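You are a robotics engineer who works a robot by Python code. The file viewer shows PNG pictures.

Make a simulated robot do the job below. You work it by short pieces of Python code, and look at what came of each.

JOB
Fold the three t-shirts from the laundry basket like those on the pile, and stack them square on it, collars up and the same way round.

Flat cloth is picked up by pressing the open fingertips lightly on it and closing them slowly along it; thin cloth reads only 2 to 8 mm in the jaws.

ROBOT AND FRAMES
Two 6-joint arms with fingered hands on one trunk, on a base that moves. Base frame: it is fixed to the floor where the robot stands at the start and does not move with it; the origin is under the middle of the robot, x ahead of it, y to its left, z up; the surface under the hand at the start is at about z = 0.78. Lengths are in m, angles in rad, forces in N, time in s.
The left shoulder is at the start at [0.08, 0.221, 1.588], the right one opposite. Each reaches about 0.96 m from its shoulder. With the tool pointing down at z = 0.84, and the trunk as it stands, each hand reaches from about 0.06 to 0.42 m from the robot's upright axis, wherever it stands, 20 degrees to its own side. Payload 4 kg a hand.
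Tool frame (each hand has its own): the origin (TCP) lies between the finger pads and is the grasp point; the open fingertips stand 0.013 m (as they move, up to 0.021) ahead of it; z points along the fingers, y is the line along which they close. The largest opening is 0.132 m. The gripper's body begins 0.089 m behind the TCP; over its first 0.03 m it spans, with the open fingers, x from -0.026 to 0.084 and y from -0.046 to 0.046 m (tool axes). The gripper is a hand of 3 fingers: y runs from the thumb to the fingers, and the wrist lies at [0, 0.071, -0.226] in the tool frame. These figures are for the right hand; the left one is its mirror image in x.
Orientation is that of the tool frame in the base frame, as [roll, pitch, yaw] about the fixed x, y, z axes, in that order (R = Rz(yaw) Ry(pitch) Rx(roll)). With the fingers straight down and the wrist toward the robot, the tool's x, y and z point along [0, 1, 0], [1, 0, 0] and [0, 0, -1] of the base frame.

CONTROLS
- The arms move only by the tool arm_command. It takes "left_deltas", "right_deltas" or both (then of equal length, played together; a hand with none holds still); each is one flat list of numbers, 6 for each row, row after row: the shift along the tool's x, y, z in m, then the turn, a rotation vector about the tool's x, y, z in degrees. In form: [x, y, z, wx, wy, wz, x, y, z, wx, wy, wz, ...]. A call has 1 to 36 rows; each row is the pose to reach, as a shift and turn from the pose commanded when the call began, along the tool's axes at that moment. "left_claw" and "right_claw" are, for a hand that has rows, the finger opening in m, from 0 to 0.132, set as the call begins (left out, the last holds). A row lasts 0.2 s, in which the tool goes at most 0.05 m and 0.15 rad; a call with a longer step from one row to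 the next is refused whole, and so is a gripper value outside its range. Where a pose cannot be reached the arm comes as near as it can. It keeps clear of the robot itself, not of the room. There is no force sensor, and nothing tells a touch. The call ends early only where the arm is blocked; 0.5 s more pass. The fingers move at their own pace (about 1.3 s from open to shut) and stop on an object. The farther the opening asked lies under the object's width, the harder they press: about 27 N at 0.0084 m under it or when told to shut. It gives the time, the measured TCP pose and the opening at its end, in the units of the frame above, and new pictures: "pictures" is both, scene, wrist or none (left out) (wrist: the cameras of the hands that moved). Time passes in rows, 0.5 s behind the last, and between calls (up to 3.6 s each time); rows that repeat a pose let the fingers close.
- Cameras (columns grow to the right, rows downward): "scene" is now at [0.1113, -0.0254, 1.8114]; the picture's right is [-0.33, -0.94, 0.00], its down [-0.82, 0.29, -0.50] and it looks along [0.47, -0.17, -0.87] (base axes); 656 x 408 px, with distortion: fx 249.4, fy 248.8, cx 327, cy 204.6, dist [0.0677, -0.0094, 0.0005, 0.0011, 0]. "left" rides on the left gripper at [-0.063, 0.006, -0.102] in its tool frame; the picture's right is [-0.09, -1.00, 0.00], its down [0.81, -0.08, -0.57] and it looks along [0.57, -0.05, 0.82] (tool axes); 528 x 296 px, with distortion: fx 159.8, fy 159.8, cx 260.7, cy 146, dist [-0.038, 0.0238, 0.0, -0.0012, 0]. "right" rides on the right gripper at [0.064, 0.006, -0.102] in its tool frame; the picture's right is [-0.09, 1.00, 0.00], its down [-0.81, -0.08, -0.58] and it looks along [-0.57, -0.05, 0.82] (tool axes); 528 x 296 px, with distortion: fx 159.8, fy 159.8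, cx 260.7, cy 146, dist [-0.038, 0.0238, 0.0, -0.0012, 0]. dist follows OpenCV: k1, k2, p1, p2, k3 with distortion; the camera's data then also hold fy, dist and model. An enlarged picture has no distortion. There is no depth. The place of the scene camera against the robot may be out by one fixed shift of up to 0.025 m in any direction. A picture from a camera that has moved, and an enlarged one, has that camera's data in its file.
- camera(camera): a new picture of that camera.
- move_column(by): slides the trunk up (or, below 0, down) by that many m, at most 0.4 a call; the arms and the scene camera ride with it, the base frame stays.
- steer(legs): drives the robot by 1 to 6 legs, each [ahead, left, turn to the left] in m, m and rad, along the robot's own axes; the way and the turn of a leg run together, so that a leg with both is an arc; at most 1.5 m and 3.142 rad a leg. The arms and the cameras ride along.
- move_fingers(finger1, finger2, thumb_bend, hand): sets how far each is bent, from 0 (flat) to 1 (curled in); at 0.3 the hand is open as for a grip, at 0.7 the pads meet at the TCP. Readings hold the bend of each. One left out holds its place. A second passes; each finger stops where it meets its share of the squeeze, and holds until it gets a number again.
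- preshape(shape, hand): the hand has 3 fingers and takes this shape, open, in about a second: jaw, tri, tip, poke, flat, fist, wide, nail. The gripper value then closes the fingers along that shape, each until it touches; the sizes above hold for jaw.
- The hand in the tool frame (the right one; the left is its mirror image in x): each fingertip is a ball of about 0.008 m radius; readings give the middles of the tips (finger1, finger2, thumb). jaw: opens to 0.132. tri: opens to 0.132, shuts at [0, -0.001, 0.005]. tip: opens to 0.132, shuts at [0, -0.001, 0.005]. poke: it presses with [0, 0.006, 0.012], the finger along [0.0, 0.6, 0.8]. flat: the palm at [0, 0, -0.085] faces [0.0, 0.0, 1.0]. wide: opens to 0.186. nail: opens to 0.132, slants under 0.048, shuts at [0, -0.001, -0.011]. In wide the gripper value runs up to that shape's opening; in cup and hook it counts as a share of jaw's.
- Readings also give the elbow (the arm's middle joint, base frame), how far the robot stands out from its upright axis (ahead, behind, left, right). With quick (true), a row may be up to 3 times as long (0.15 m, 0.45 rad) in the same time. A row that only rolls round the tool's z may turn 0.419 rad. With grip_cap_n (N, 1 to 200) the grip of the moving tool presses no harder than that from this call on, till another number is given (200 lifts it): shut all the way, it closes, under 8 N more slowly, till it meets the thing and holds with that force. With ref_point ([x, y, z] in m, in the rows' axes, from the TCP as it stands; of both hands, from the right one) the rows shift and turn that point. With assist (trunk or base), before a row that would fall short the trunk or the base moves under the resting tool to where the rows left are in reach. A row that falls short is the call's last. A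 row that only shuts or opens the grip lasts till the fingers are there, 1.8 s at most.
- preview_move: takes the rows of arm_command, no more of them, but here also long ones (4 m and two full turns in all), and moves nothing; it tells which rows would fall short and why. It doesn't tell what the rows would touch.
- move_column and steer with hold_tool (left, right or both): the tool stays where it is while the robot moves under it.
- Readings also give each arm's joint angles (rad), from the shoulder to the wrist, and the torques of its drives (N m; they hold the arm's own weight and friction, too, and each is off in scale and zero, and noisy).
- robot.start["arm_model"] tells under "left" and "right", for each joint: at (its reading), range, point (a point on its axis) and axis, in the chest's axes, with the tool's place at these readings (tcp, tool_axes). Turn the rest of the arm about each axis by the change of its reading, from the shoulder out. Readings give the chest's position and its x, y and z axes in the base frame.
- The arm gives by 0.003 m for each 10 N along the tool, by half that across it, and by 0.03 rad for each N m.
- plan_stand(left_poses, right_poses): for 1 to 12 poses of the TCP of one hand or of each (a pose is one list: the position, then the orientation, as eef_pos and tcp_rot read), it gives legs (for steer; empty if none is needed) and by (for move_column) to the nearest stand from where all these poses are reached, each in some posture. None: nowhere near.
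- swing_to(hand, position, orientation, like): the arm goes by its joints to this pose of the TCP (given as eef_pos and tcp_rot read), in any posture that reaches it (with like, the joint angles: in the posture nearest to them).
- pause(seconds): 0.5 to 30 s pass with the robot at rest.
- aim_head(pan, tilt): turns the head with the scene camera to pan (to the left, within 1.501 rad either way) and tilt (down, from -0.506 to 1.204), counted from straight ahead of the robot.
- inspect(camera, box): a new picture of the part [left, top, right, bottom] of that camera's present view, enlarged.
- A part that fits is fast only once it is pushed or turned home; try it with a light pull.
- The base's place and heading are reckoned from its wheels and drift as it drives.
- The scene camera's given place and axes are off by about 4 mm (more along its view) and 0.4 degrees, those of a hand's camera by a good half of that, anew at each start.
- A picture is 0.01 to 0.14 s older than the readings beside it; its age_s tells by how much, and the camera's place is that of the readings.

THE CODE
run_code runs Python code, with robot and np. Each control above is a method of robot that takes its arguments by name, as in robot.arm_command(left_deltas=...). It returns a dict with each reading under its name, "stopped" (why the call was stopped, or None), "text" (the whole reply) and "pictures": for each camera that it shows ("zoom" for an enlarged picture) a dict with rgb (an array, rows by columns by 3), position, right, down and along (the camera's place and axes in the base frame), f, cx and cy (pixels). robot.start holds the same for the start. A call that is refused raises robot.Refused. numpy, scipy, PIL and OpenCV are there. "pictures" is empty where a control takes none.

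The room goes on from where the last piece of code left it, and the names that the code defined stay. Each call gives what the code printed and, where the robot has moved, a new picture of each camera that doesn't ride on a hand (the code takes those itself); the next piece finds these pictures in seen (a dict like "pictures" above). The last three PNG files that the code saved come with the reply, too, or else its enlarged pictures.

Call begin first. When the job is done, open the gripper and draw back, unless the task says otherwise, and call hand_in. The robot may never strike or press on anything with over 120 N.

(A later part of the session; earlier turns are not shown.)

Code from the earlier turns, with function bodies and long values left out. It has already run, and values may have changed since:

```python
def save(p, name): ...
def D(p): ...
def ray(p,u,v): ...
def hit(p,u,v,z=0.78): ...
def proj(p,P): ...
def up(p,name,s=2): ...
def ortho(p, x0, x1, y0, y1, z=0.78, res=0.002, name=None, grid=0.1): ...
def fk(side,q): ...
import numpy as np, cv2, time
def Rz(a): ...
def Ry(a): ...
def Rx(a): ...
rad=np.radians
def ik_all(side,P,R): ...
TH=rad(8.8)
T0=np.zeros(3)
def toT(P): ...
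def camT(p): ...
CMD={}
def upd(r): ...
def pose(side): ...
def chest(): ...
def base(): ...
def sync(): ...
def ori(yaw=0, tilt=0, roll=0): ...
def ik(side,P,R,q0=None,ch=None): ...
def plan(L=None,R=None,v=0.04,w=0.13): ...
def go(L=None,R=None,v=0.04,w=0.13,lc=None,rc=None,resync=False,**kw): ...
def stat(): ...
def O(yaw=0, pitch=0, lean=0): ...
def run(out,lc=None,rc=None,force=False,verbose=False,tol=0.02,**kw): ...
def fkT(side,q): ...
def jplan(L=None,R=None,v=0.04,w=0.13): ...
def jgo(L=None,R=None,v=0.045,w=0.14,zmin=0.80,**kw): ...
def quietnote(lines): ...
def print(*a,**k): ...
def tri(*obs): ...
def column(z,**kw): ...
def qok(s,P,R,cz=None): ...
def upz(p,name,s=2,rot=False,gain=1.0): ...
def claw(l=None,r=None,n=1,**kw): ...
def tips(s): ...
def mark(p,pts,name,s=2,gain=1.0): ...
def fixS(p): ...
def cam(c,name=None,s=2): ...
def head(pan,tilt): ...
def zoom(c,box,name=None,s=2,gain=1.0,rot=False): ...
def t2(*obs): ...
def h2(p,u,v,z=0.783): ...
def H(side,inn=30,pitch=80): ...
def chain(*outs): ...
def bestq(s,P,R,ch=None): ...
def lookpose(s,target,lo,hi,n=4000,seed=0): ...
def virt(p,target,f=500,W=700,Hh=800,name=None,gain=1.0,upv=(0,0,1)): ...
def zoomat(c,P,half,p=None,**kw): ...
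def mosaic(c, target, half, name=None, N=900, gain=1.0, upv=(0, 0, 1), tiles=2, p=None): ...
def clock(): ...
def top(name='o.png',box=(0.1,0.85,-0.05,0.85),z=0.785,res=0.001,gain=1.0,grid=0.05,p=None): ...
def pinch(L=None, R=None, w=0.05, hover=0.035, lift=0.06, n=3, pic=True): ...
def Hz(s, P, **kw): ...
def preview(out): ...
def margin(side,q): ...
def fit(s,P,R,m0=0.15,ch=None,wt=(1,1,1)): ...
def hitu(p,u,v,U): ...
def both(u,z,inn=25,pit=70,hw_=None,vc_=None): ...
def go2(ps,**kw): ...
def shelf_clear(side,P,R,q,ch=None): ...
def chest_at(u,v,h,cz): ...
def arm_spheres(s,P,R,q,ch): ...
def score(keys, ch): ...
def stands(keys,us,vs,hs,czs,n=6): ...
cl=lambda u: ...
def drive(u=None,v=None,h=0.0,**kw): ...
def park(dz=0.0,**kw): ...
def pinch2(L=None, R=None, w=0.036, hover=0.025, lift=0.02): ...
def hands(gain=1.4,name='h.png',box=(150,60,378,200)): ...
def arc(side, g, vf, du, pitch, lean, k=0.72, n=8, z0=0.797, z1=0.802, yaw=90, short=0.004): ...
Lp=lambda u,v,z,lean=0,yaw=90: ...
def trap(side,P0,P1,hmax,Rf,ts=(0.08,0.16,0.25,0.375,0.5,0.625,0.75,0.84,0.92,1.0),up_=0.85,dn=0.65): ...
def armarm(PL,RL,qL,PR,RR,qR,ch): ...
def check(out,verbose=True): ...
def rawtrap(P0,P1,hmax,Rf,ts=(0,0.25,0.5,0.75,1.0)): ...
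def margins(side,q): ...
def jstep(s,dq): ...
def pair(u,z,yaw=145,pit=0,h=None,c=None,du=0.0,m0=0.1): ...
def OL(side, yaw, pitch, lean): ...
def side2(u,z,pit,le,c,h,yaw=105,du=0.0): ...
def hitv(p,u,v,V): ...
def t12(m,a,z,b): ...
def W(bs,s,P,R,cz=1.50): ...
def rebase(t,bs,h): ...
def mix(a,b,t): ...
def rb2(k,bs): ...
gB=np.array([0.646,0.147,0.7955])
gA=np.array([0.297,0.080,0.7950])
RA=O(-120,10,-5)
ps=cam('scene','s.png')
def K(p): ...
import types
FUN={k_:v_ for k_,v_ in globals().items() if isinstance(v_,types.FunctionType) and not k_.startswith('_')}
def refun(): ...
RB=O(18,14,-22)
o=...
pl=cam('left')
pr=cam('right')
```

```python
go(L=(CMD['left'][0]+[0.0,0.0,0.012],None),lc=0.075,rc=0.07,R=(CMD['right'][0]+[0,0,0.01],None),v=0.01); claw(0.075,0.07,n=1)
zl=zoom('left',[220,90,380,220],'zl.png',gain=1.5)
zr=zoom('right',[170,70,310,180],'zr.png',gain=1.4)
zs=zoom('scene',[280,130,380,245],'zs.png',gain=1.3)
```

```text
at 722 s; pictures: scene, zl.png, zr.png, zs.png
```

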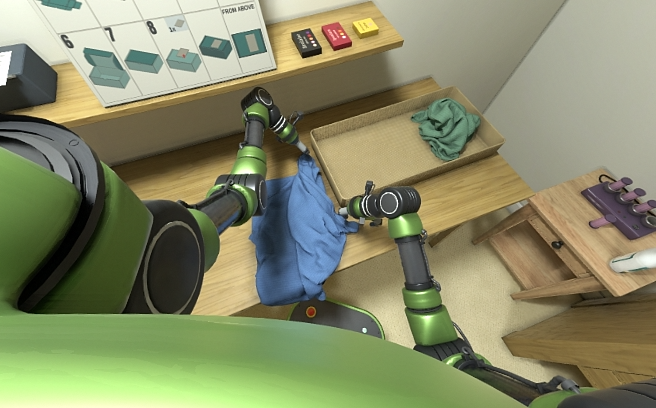

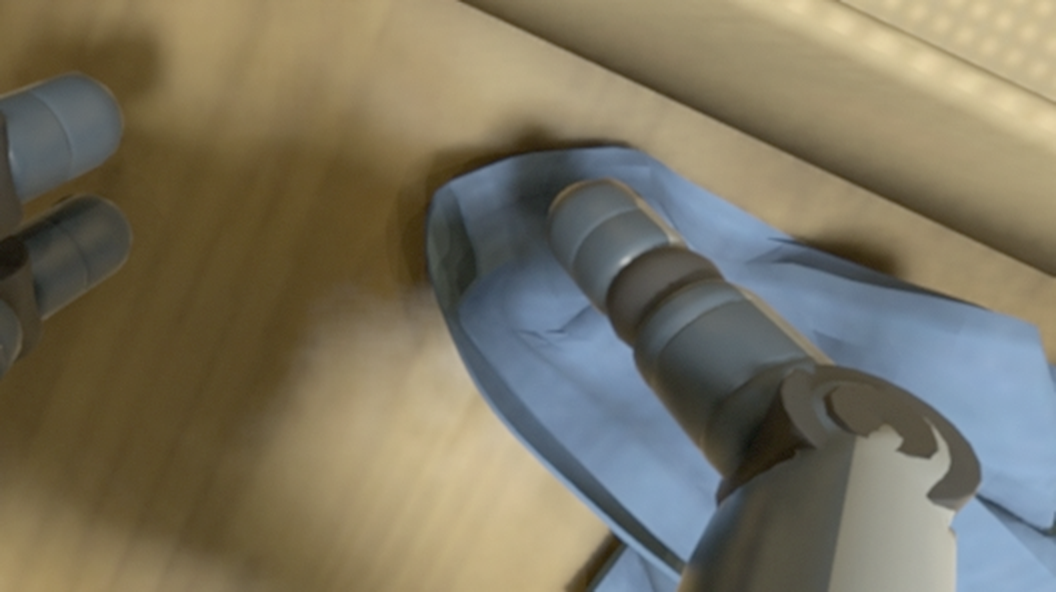

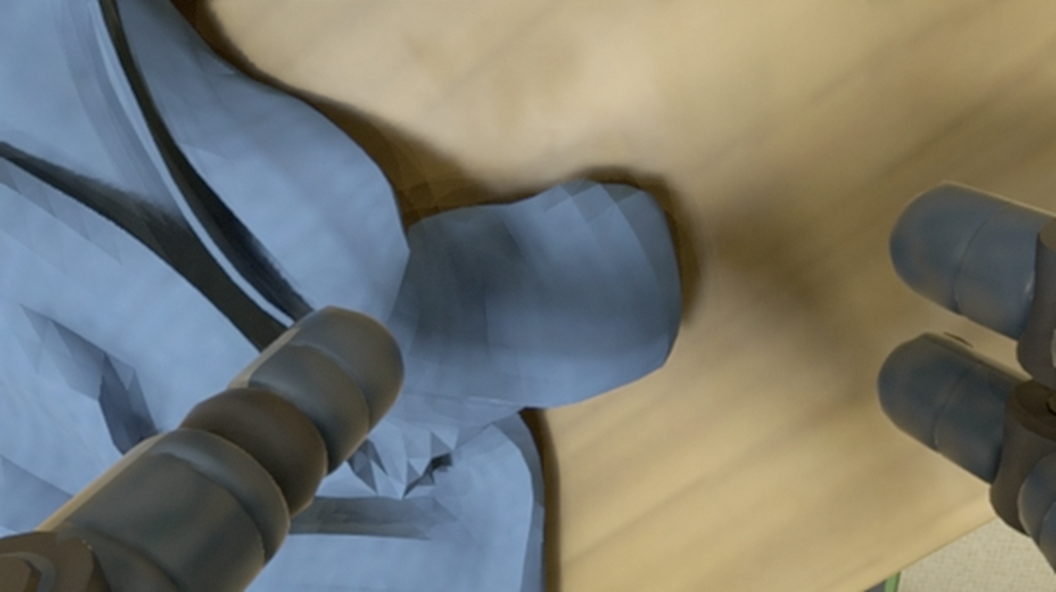

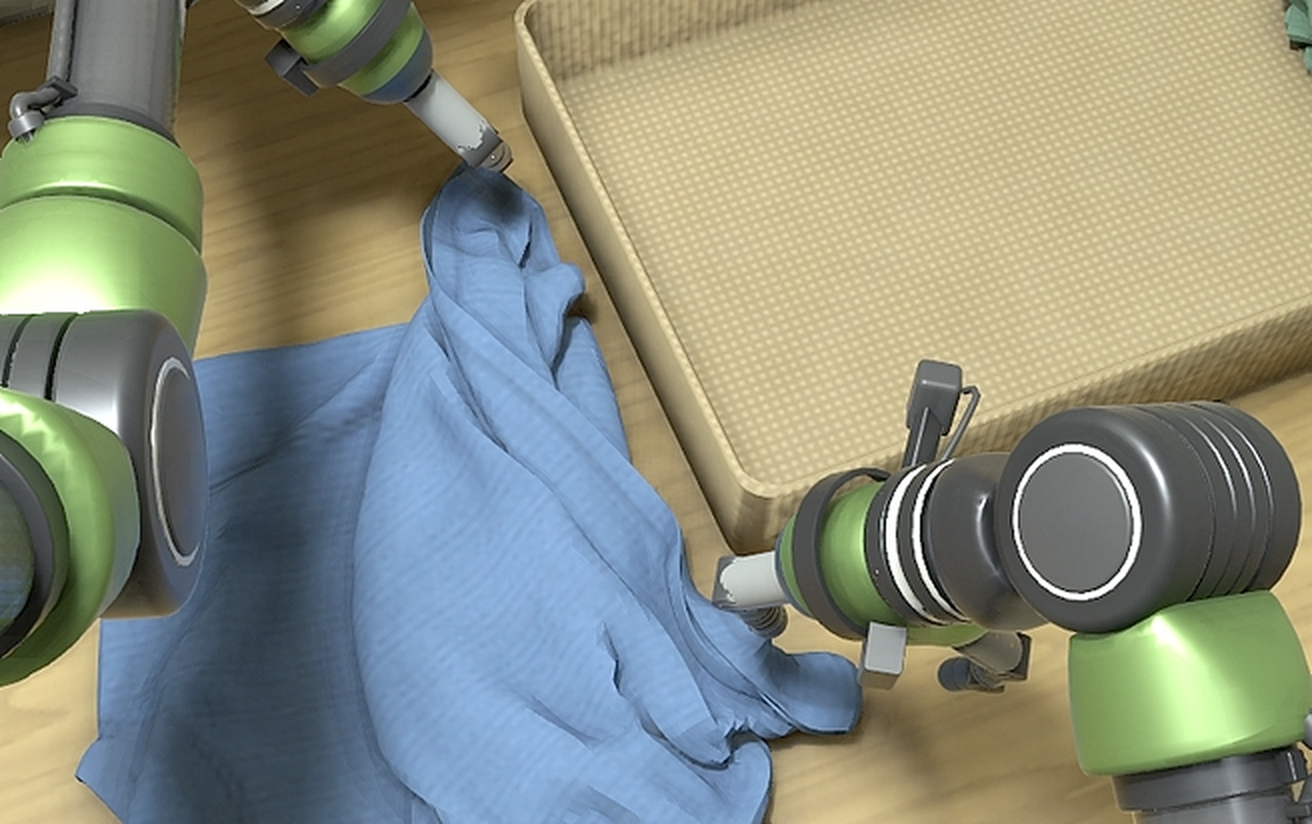

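```python
print('A tip',t2((zr,668,362),(zs,848,731)))
print('A far',t2((zr,625,187),(zs,845,657)))
for z in (0.785,0.80,0.81): print(z,'B',hit(zl,440/2,188/2,z).round(3),'B2',hit(zl,630/2,148/2,z).round(3))
print('B2',t2((zl,630,148),(zs,541,208)))
# earlier scene ray for the tip
c0=np.array([0.668,0.139,0.787]); 
print(ps['position'])
for z in (0.785,0.80,0.81): print(z,hit(ps,610/2,301/2,z).round(3))
```

```text
A tip (array([0.2687, 0.0741, 0.8037]), [0.0039, 0.0039])
A far (array([0.304 , 0.0608, 0.8028]), [0.0041, 0.0041])
0.785 B [0.65  0.144 0.785] B2 [0.615 0.116 0.785]
0.8 B [0.651 0.144 0.8  ] B2 [0.619 0.118 0.8  ]
0.81 B [0.652 0.143 0.81 ] B2 [0.622 0.119 0.81 ]
B2 (array([0.6169, 0.1172, 0.7916]), [0.0004, 0.0004])
[0.0217488  0.27030798 1.59772718]
0.785 [0.675 0.137 0.785]
0.8 [0.663 0.139 0.8  ]
0.81 [0.655 0.141 0.81 ]
at 722 s; pictures: none, as the robot has not moved
```

```python
gB=np.array([0.632,0.143,0.7975]); gA=np.array([0.287,0.082,0.7955])
pinch2(L=(gB,RB,(0.93,0.30)),R=(gA,RA,(-0.5,-0.866)),w=0.044,hover=0.035,lift=0.03)
hands(1.6)
```

```text
left down [0.0026 0.001  0.0002] 0.0435
right down [-0.0004  0.0006  0.0028] 0.0435
left shut 0.0 [0.71, 0.67, 0.7]
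right shut 0.0 [0.7, 0.67, 0.7]
left up 0.0 [0.73, 0.71, 0.7]
right up 0.0 [0.72, 0.71, 0.7]
at 727 s; pictures: scene, h.png
```

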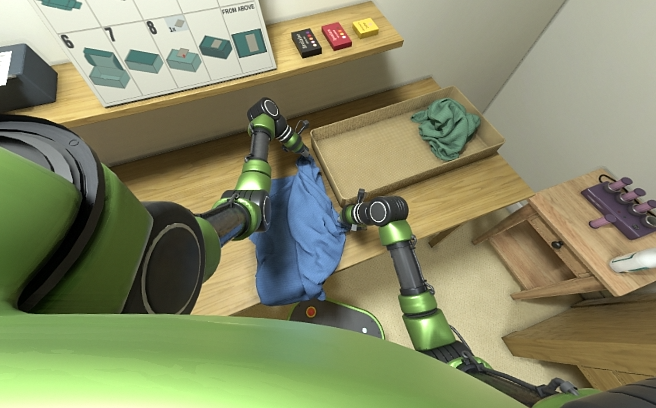

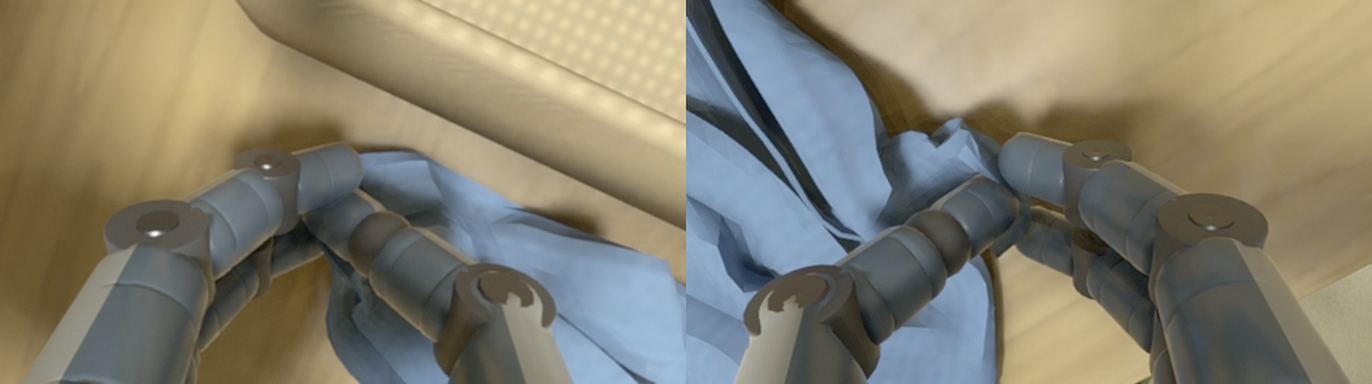

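```python
go(L=[([0.57,0.20,0.85],O(25,20,-20)),fit('left',[0.52,0.29,0.97],O(45,35,-15))],R=[([0.26,0.09,0.86],RA),fit('right',[0.23,0.09,0.97],O(-115,25,0))],v=0.025,verbose=True)
stat(); hands(1.6); cam('scene','s.png');
```

```text
left: n=11 margin 0.14 (j5, row 5) shelf 0.013 (row 0) jump 0.13 
  right: n=11 margin 0.18 (j3, row 10) shelf 0.066 (row 0) jump 0.06 
  arm-arm 0.170 row 1 
left [0.5208 0.2943 0.9671] err [ 0.0008  0.0043 -0.0029] ang 0.002 w 0.0 q [ 0.53 -0.09  0.    2.24  0.76 -1.86  1.09]
right [0.229  0.0905 0.9685] err [-0.001   0.0005 -0.0015] ang 0.005 w 0.0 q [-0.45 -0.24  0.    2.39  0.74 -1.51  1.88]
base [-0.074  0.298 -0.633] chest z 1.3815 t 730.2
at 731 s; pictures: scene, h.png, s.png
```

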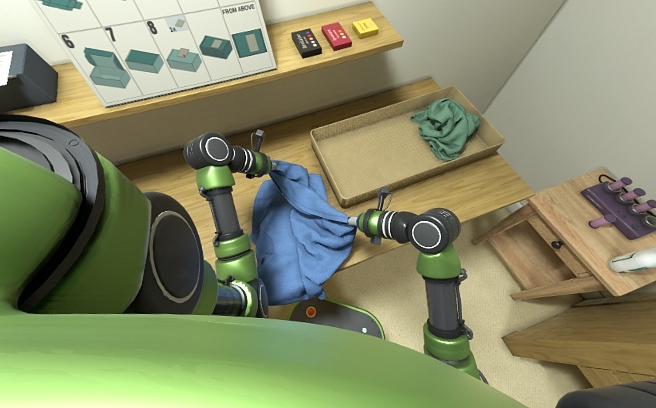

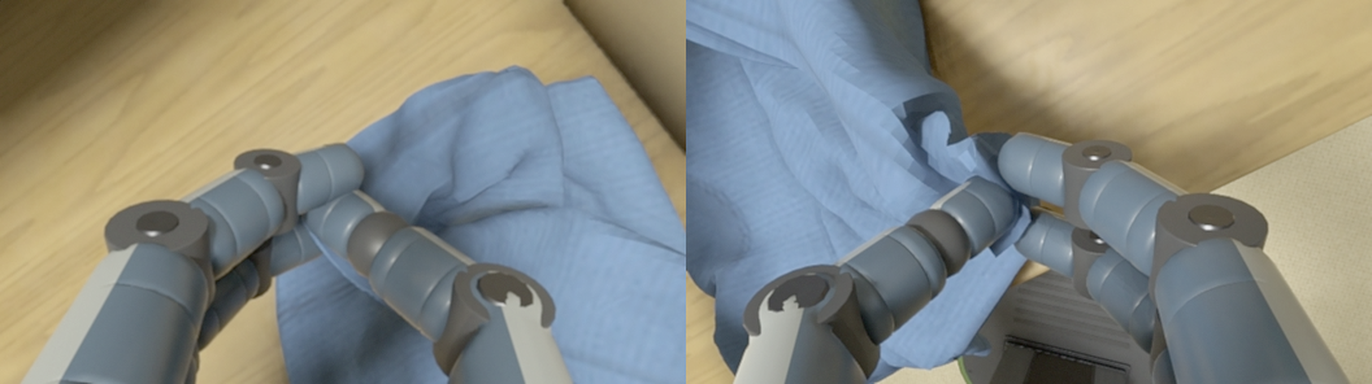

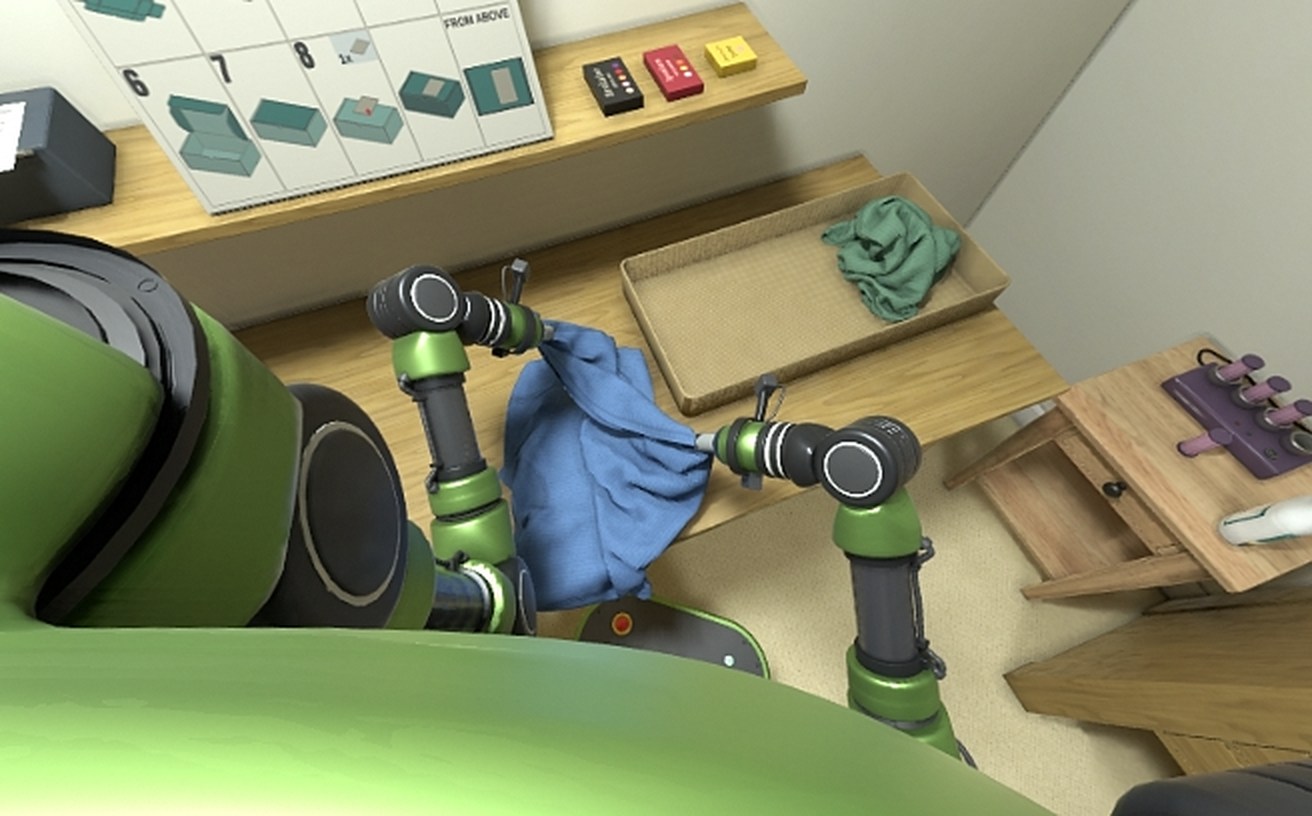

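```python
hb=base()[2]
go(L=[fit('left',[0.50,0.32,1.20],Rz(hb)@H('left',5,60)),fit('left',[0.47,0.33,1.45],Rz(hb)@H('left',25,80))],
   R=[fit('right',[0.24,0.09,1.20],Rz(hb)@H('right',30,65)),fit('right',[0.25,0.05,1.45],Rz(hb)@H('right',50,80))],v=0.04,verbose=True)
column(1.50)
b=base(); f_=lambda x,y,z:np.array([b[0],b[1],0])+Rz(b[2])@[x,y,z]
go(L=fit('left',f_(0.50,0.205,1.57),Rz(hb)@H('left',45,82)),R=fit('right',f_(0.50,-0.205,1.57),Rz(hb)@H('right',45,82)),v=0.03)
drive(-0.15,0.45,rad(2.7)); stat()
p=head(0,0.8); cam('scene','s.png');
```

```text
left: n=16 margin 0.06 (j5, row 4) shelf 0.097 (row 4) jump 0.11 
  right: n=16 margin 0.05 (j3, row 11) shelf 0.273 (row 14) jump 0.13 
  arm-arm 0.228 row 0 
left [0.3427 0.6752 1.5711] err [0. 0. 0.] ang 0.0 w 0.0 q [ 0.56  0.8   0.    2.25  2.03 -1.72  1.58]
right [0.3553 0.2683 1.57  ] err [0. 0. 0.] ang 0.0 w 0.0 q [ 0.55  0.8   0.    2.25  2.03 -1.72  1.58]
base [-0.154  0.46   0.032] chest z 1.4989 t 744.3
at 746 s; pictures: scene, s.png
```

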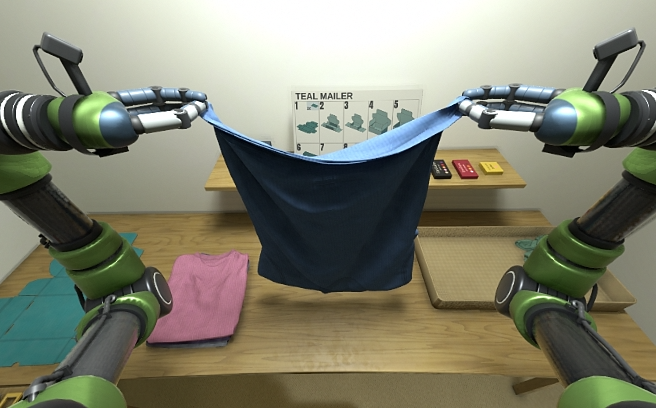

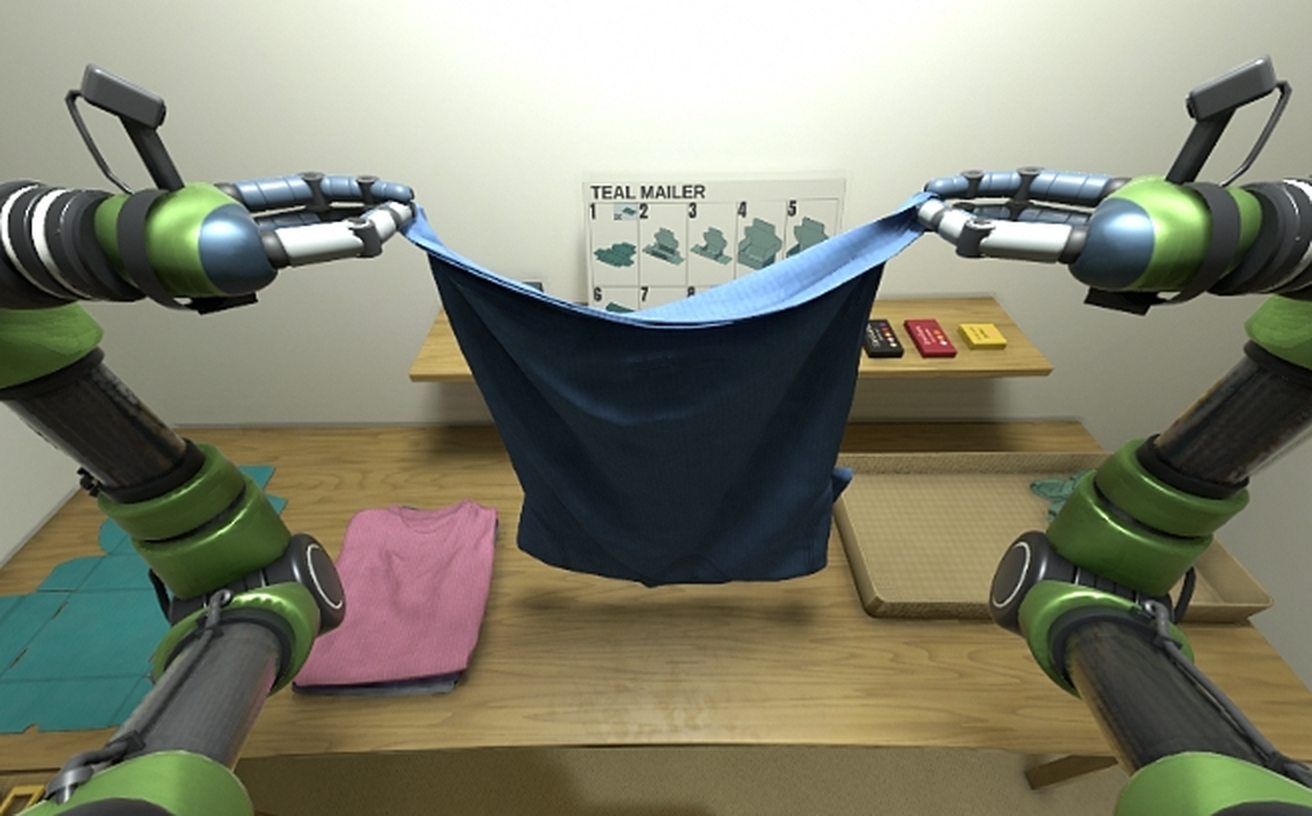

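```python
ps=cam('scene')
zs=zoom('scene',[240,215,440,320],'zs.png',gain=2.2)
for px in ((411,374),(1053,368)): print('shelf',hit(ps,px[0]/2,px[1]/2,1.142).round(3))
for px in ((400,750),(700,744),(980,747)): print('front',hit(ps,px[0]/2,px[1]/2,0.78).round(3))
for px in ((296,692),(455,692)): print('pile',hit(ps,px[0]/2,px[1]/2,0.785).round(3))
```

```text
shelf [0.627 0.923 1.142]
shelf [ 0.674 -0.203  1.142]
front [0.142 0.88  0.78 ]
front [0.159 0.406 0.78 ]
front [ 0.177 -0.033  0.78 ]
pile [0.22  1.081 0.785]
pile [0.221 0.818 0.785]
at 750 s; pictures: zs.png
```

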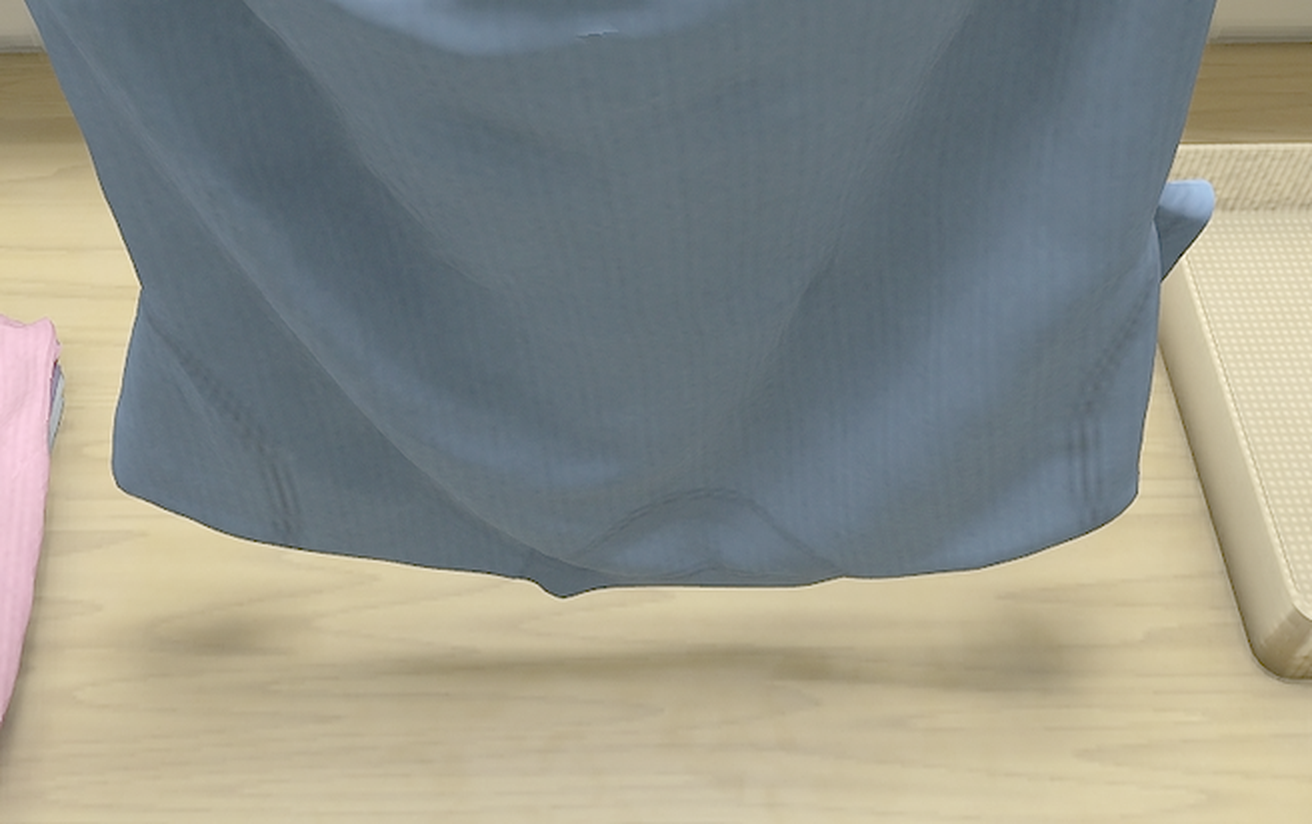

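```python
b=base(); bo=np.array([-0.169,0.423,0.004]); Rr=Rz(bo[2]-b[2])
po=dict(ps); po['position']=Rr@(ps['position']-[b[0],b[1],0])+[bo[0],bo[1],0]
for k_ in('right','down','along'): po[k_]=Rr@ps[k_]
oldp=[((387,373),1.142),((1017,360),1.142),((1229,587),0.86),((840,601),0.78)]
newp=[((411,374),1.142),((1053,368),1.142),((1273,603),0.86),((866,613),0.78)]
A_=np.array([hit(po,x/2,y/2,z) for (x,y),z in oldp]); B_=np.array([hit(ps,x/2,y/2,z) for (x,y),z in newp]); print(A_.round(3)); print(B_.round(3))
print([hit(po,x/2,y/2,0.78).round(3) for x,y in ((320,748),(700,735),(950,737))])
def rigid(A,B):
    a=A[:,:2]-A[:,:2].mean(0); b_=B[:,:2]-B[:,:2].mean(0); th=np.arctan2((a[:,0]*b_[:,1]-a[:,1]*b_[:,0]).sum(),(a*b_).sum())
    t=B[:,:2].mean(0)-Rz(th)[:2,:2]@A[:,:2].mean(0); return th,np.r_[t,0]
th,t_=rigid(A_,B_); print(np.degrees(th),t_,(A_@Rz(th).T+t_-B_).round(3))
```

```text
[[ 0.627  0.906  1.142]
 [ 0.662 -0.214  1.142]
 [ 0.382 -0.564  0.86 ]
 [ 0.373  0.075  0.78 ]]
[[ 0.627  0.923  1.142]
 [ 0.674 -0.203  1.142]
 [ 0.401 -0.559  0.86 ]
 [ 0.377  0.084  0.78 ]]
[array([0.145, 0.959, 0.78 ]), array([0.154, 0.359, 0.78 ]), array([ 0.159, -0.039,  0.78 ])]
0.73864141508295 [0.00961247 0.00432984 0.        ] [[-0.002 -0.005  0.   ]
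 [-0.     0.001  0.   ]
 [-0.002  0.004 -0.   ]
 [ 0.004 -0.001  0.   ]]
at 750 s; pictures: none, as the robot has not moved
```

```python
def reframe(dth,c,d):
    global TH,T0
    c=np.r_[c,0.]; d=np.r_[d,0.]; T0=T0+Rz(TH)@c-Rz(TH+dth)@(c+d); TH=TH+dth; sync()
reframe(rad(2.2),[0.22,0.95],[0.008,0.0]); print(base(),np.degrees(TH),T0)
ps=cam('scene')
for px in ((411,374),(1053,368)): print('shelf',hit(ps,px[0]/2,px[1]/2,1.142).round(3))
for px in ((400,750),(700,744),(980,747),(866,613),(455,692)): print('front',hit(ps,px[0]/2,px[1]/2,0.78).round(3))
b=base(); vc=b[1]; hw=0.222
go2([both(b[0]+0.50,1.57,45,82)],v=0.01)
hands(1.5); cam('scene','s.png');
```

```text
[-0.16414698  0.47482095 -0.00598622] 11.000000000000002 [ 0.02953125 -0.00357643  0.        ]
shelf [0.633 0.908 1.142]
shelf [ 0.637 -0.219  1.142]
front [0.147 0.883 0.78 ]
front [0.146 0.408 0.78 ]
front [ 0.148 -0.031  0.78 ]
front [0.352 0.079 0.78 ]
front [0.225 0.82  0.78 ]
at 754 s; pictures: scene, h.png, s.png
```

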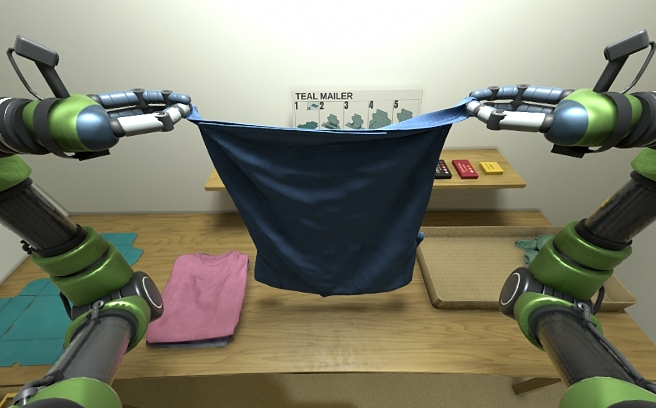

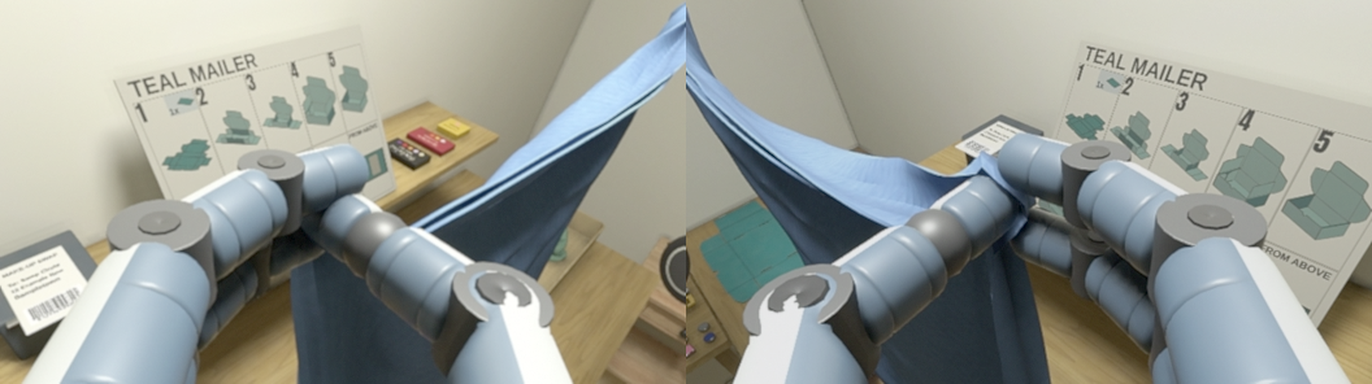

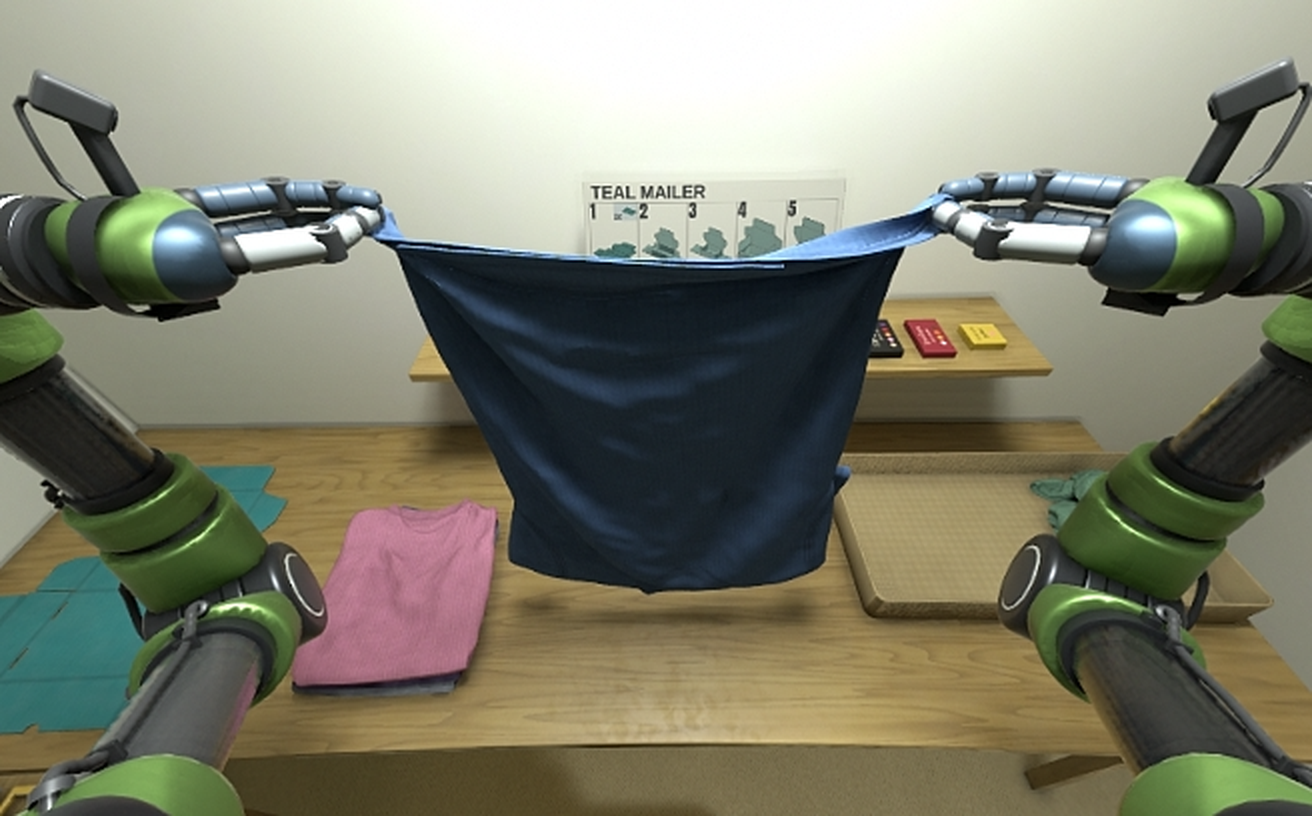

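```python
hw=0.218
drive(-0.42,0.44,0.0); vc=base()[1]
go2([both(0.09,1.50,40,80)],v=0.03); column(1.40)
go2([both(0.09,1.30,30,62)],v=0.03); stat()
cam('left','l.png'); cam('right','r.png'); p=head(0,1.0); cam('scene','s.png');
```

```text
left [0.0911 0.6532 1.2981] err [ 0.0011 -0.0008 -0.0019] ang 0.012 w 0.0 q [ 0.52  0.39  0.    2.43  1.65 -1.86  1.54]
right [0.0905 0.2193 1.2981] err [ 0.0005  0.0014 -0.0019] ang 0.004 w 0.0 q [ 0.5   0.39  0.    2.42  1.64 -1.86  1.54]
base [-0.425  0.436 -0.006] chest z 1.4015 t 762.4
at 765 s; pictures: scene, l.png, r.png, s.png
```

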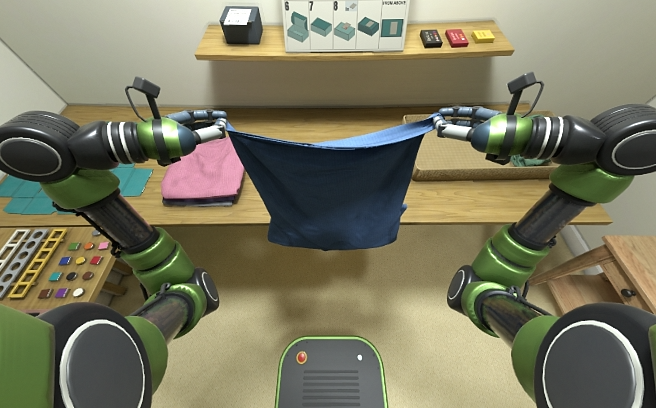

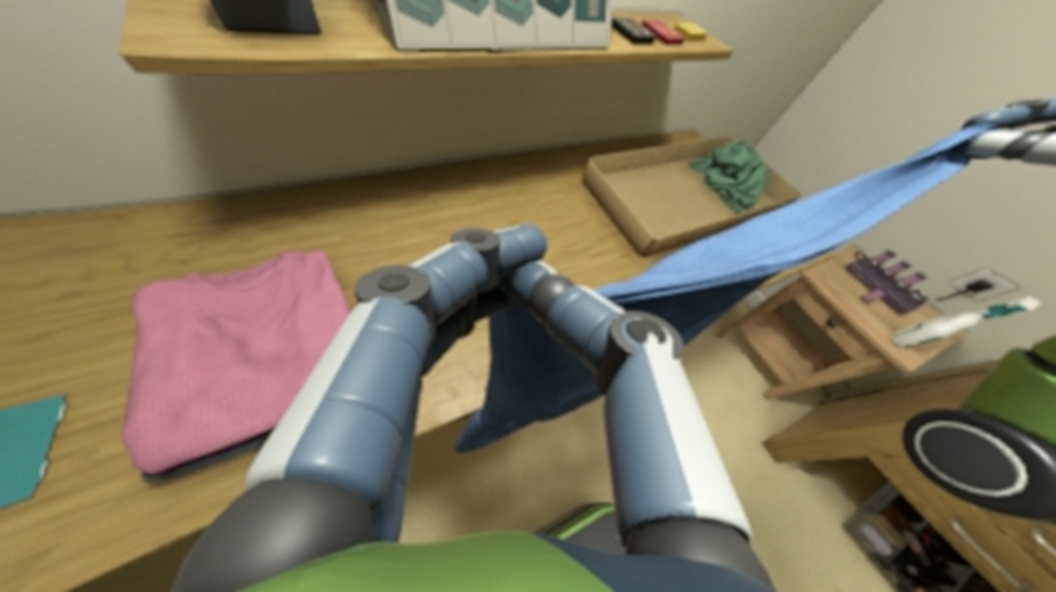

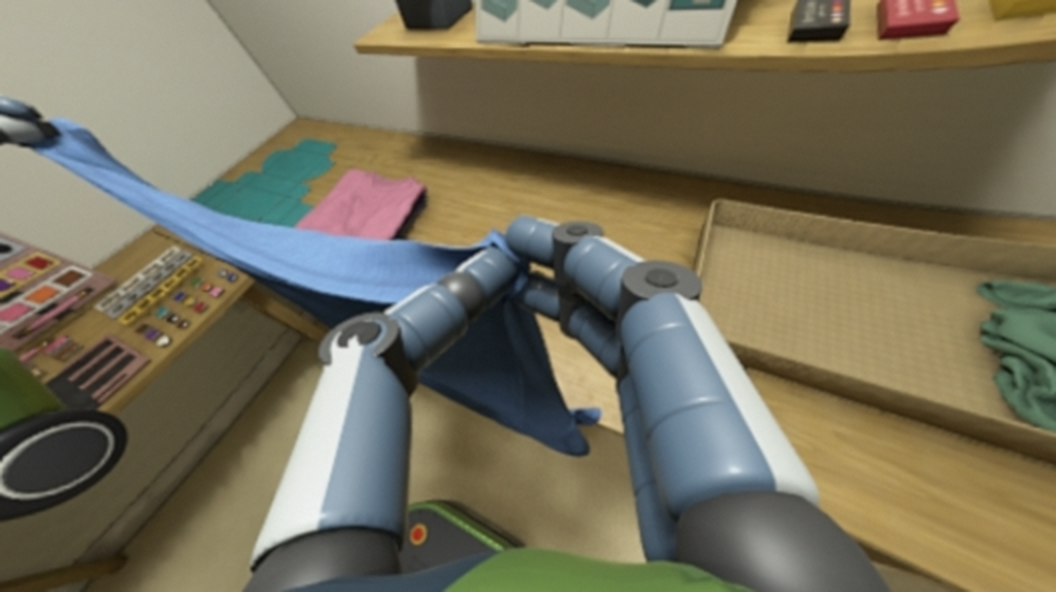

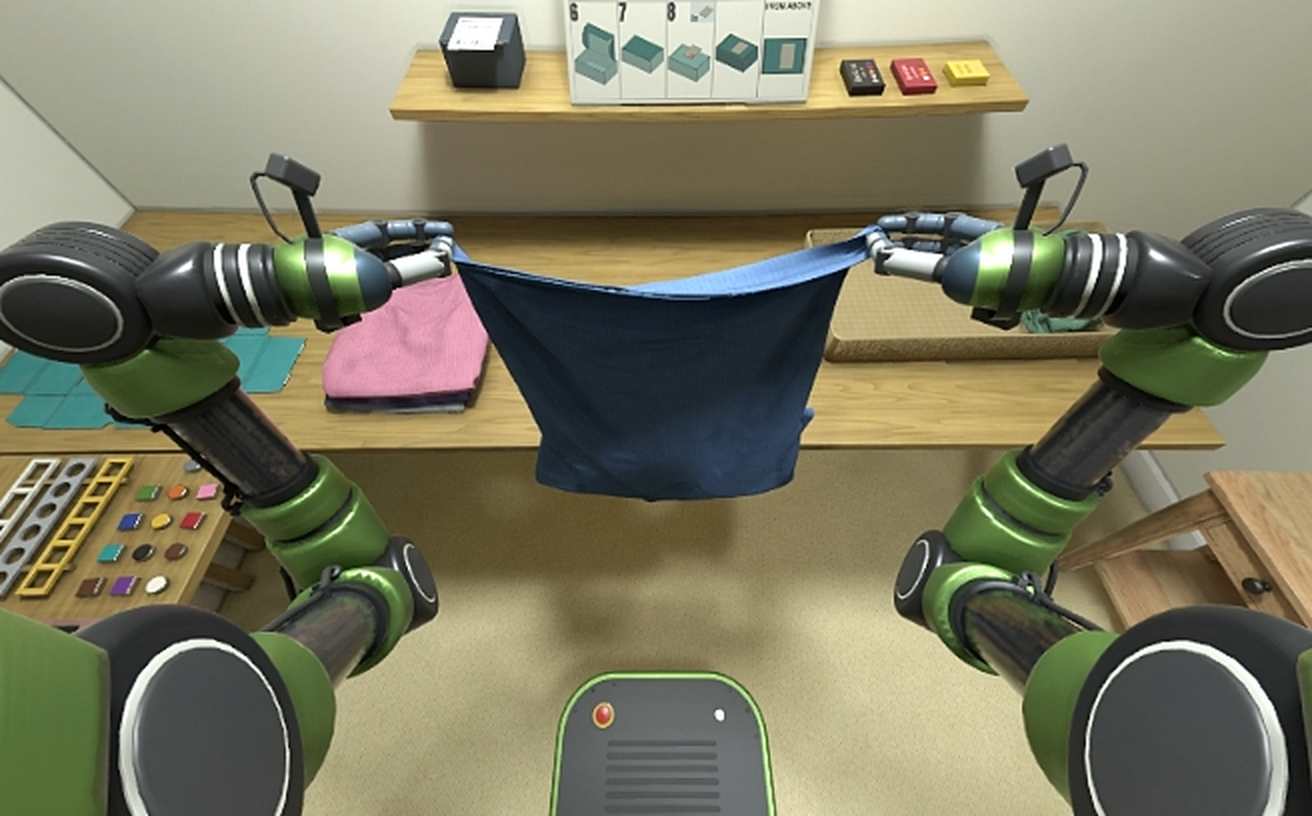

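```python
hw=0.221
go2([both(0.09,1.22,30,70),both(0.10,1.02,20,60),both(0.22,0.91,10,50),both(0.32,0.86,5,45)],verbose=True)
drive(-0.02,0.44,0.0); stat()
b=base(); print(b)
cam('scene','s.png');
```

```text
left: n=17 margin 0.15 (j5, row 0) shelf 0.095 (row 16) jump 0.20 
  right: n=17 margin 0.15 (j5, row 0) shelf 0.154 (row 16) jump 0.20 
  arm-arm 0.274 row 8 
left [0.7433 0.6658 0.8628] err [0. 0. 0.] ang 0.0 w 0.0 q [ 0.17  0.39  0.    1.15  0.96 -1.17  0.8 ]
right [0.7403 0.2245 0.8585] err [0. 0. 0.] ang 0.0 w 0.0 q [ 0.16  0.39  0.    1.14  0.96 -1.18  0.79]
base [-0.007  0.438  0.001] chest z 1.4015 t 773.5
[-0.00683813  0.43823278  0.00101378]
at 773 s; pictures: scene, s.png
```

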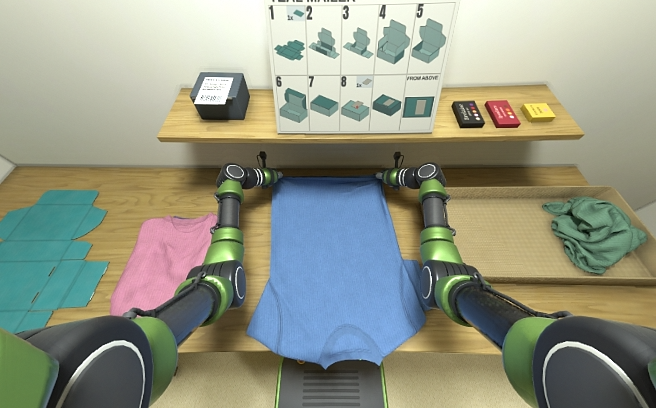

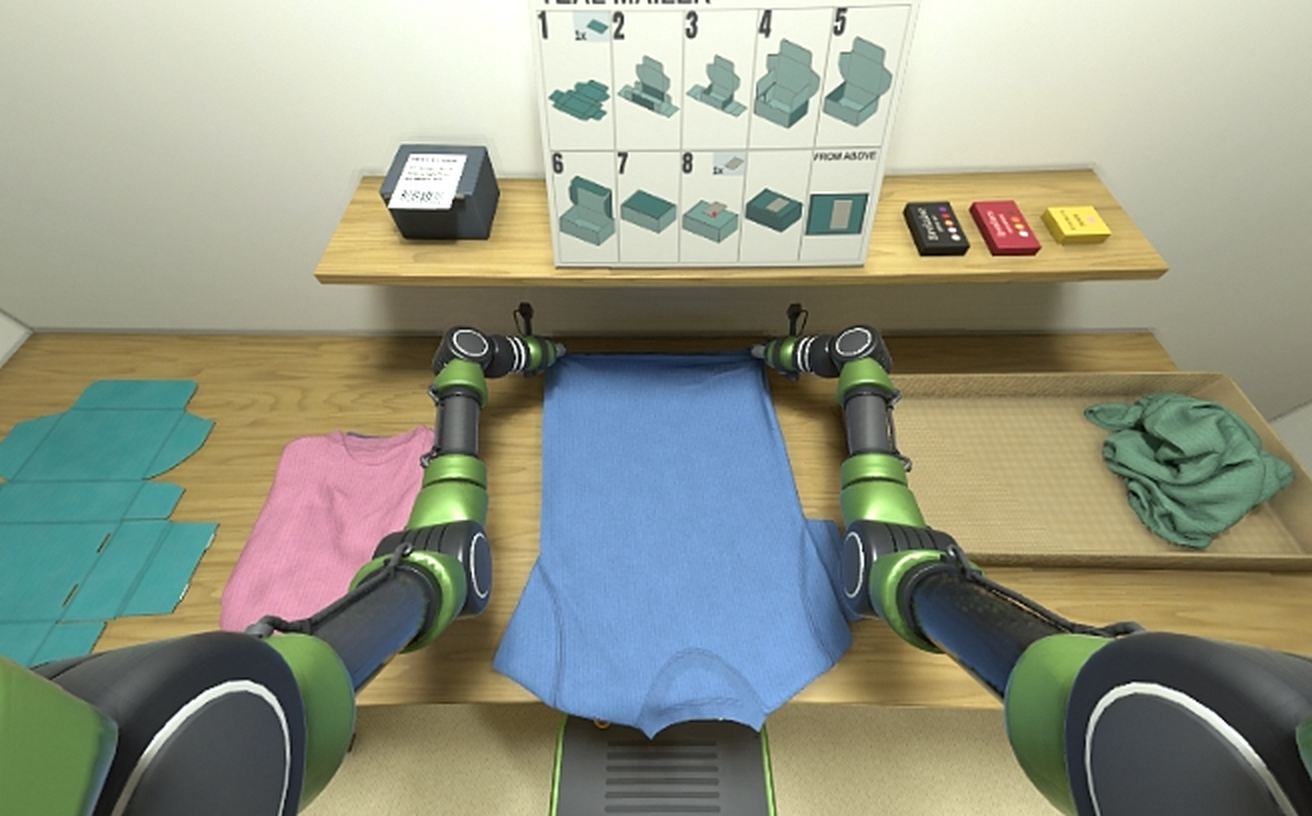

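```python
vc=0.445
go2([both(0.765,0.835,5,40),both(0.782,0.808,5,35)],v=0.015,verbose=True)
claw(0.045,0.045,n=2)
go2([both(0.79,0.83,5,35,hw_=0.245),both(0.77,0.87,5,40,hw_=0.27),both(0.55,0.93,5,45,hw_=0.33)],v=[0.015,0.03,0.045])
park()
p=head(0,1.1); top('o.png',box=(0.08,0.86,0.02,0.86),gain=1.2);
```

```text
left: n=6 margin 0.41 (j3, row 5) shelf 0.042 (row 0) jump 0.18 
  right: n=6 margin 0.41 (j3, row 5) shelf 0.044 (row 0) jump 0.18 
  arm-arm 0.343 row 0
at 784 s; pictures: scene, o.png
```

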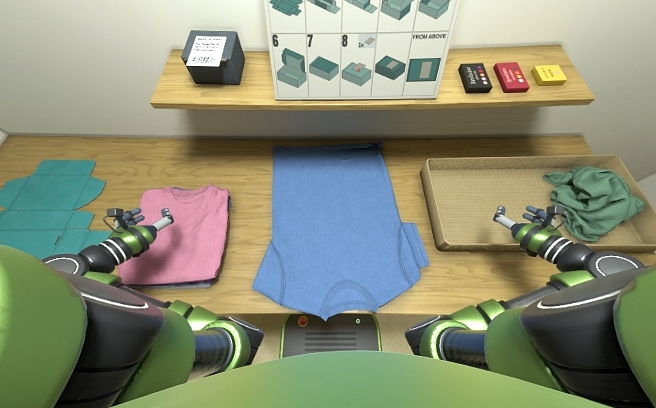

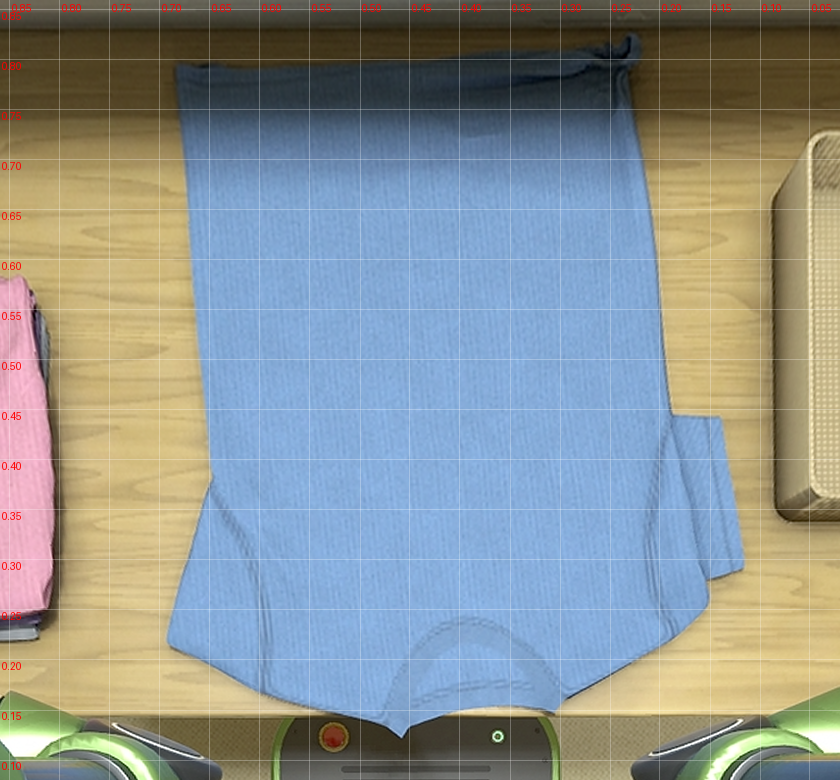

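```python
top('o.png',box=(0.66,0.86,0.18,0.72),z=0.785,res=0.0004,gain=2.2,grid=0.05);
zs=zoom('scene',[262,130,400,175],'zs.png',gain=2.4)
```

```text
at 784 s; pictures: o.png, zs.png
```

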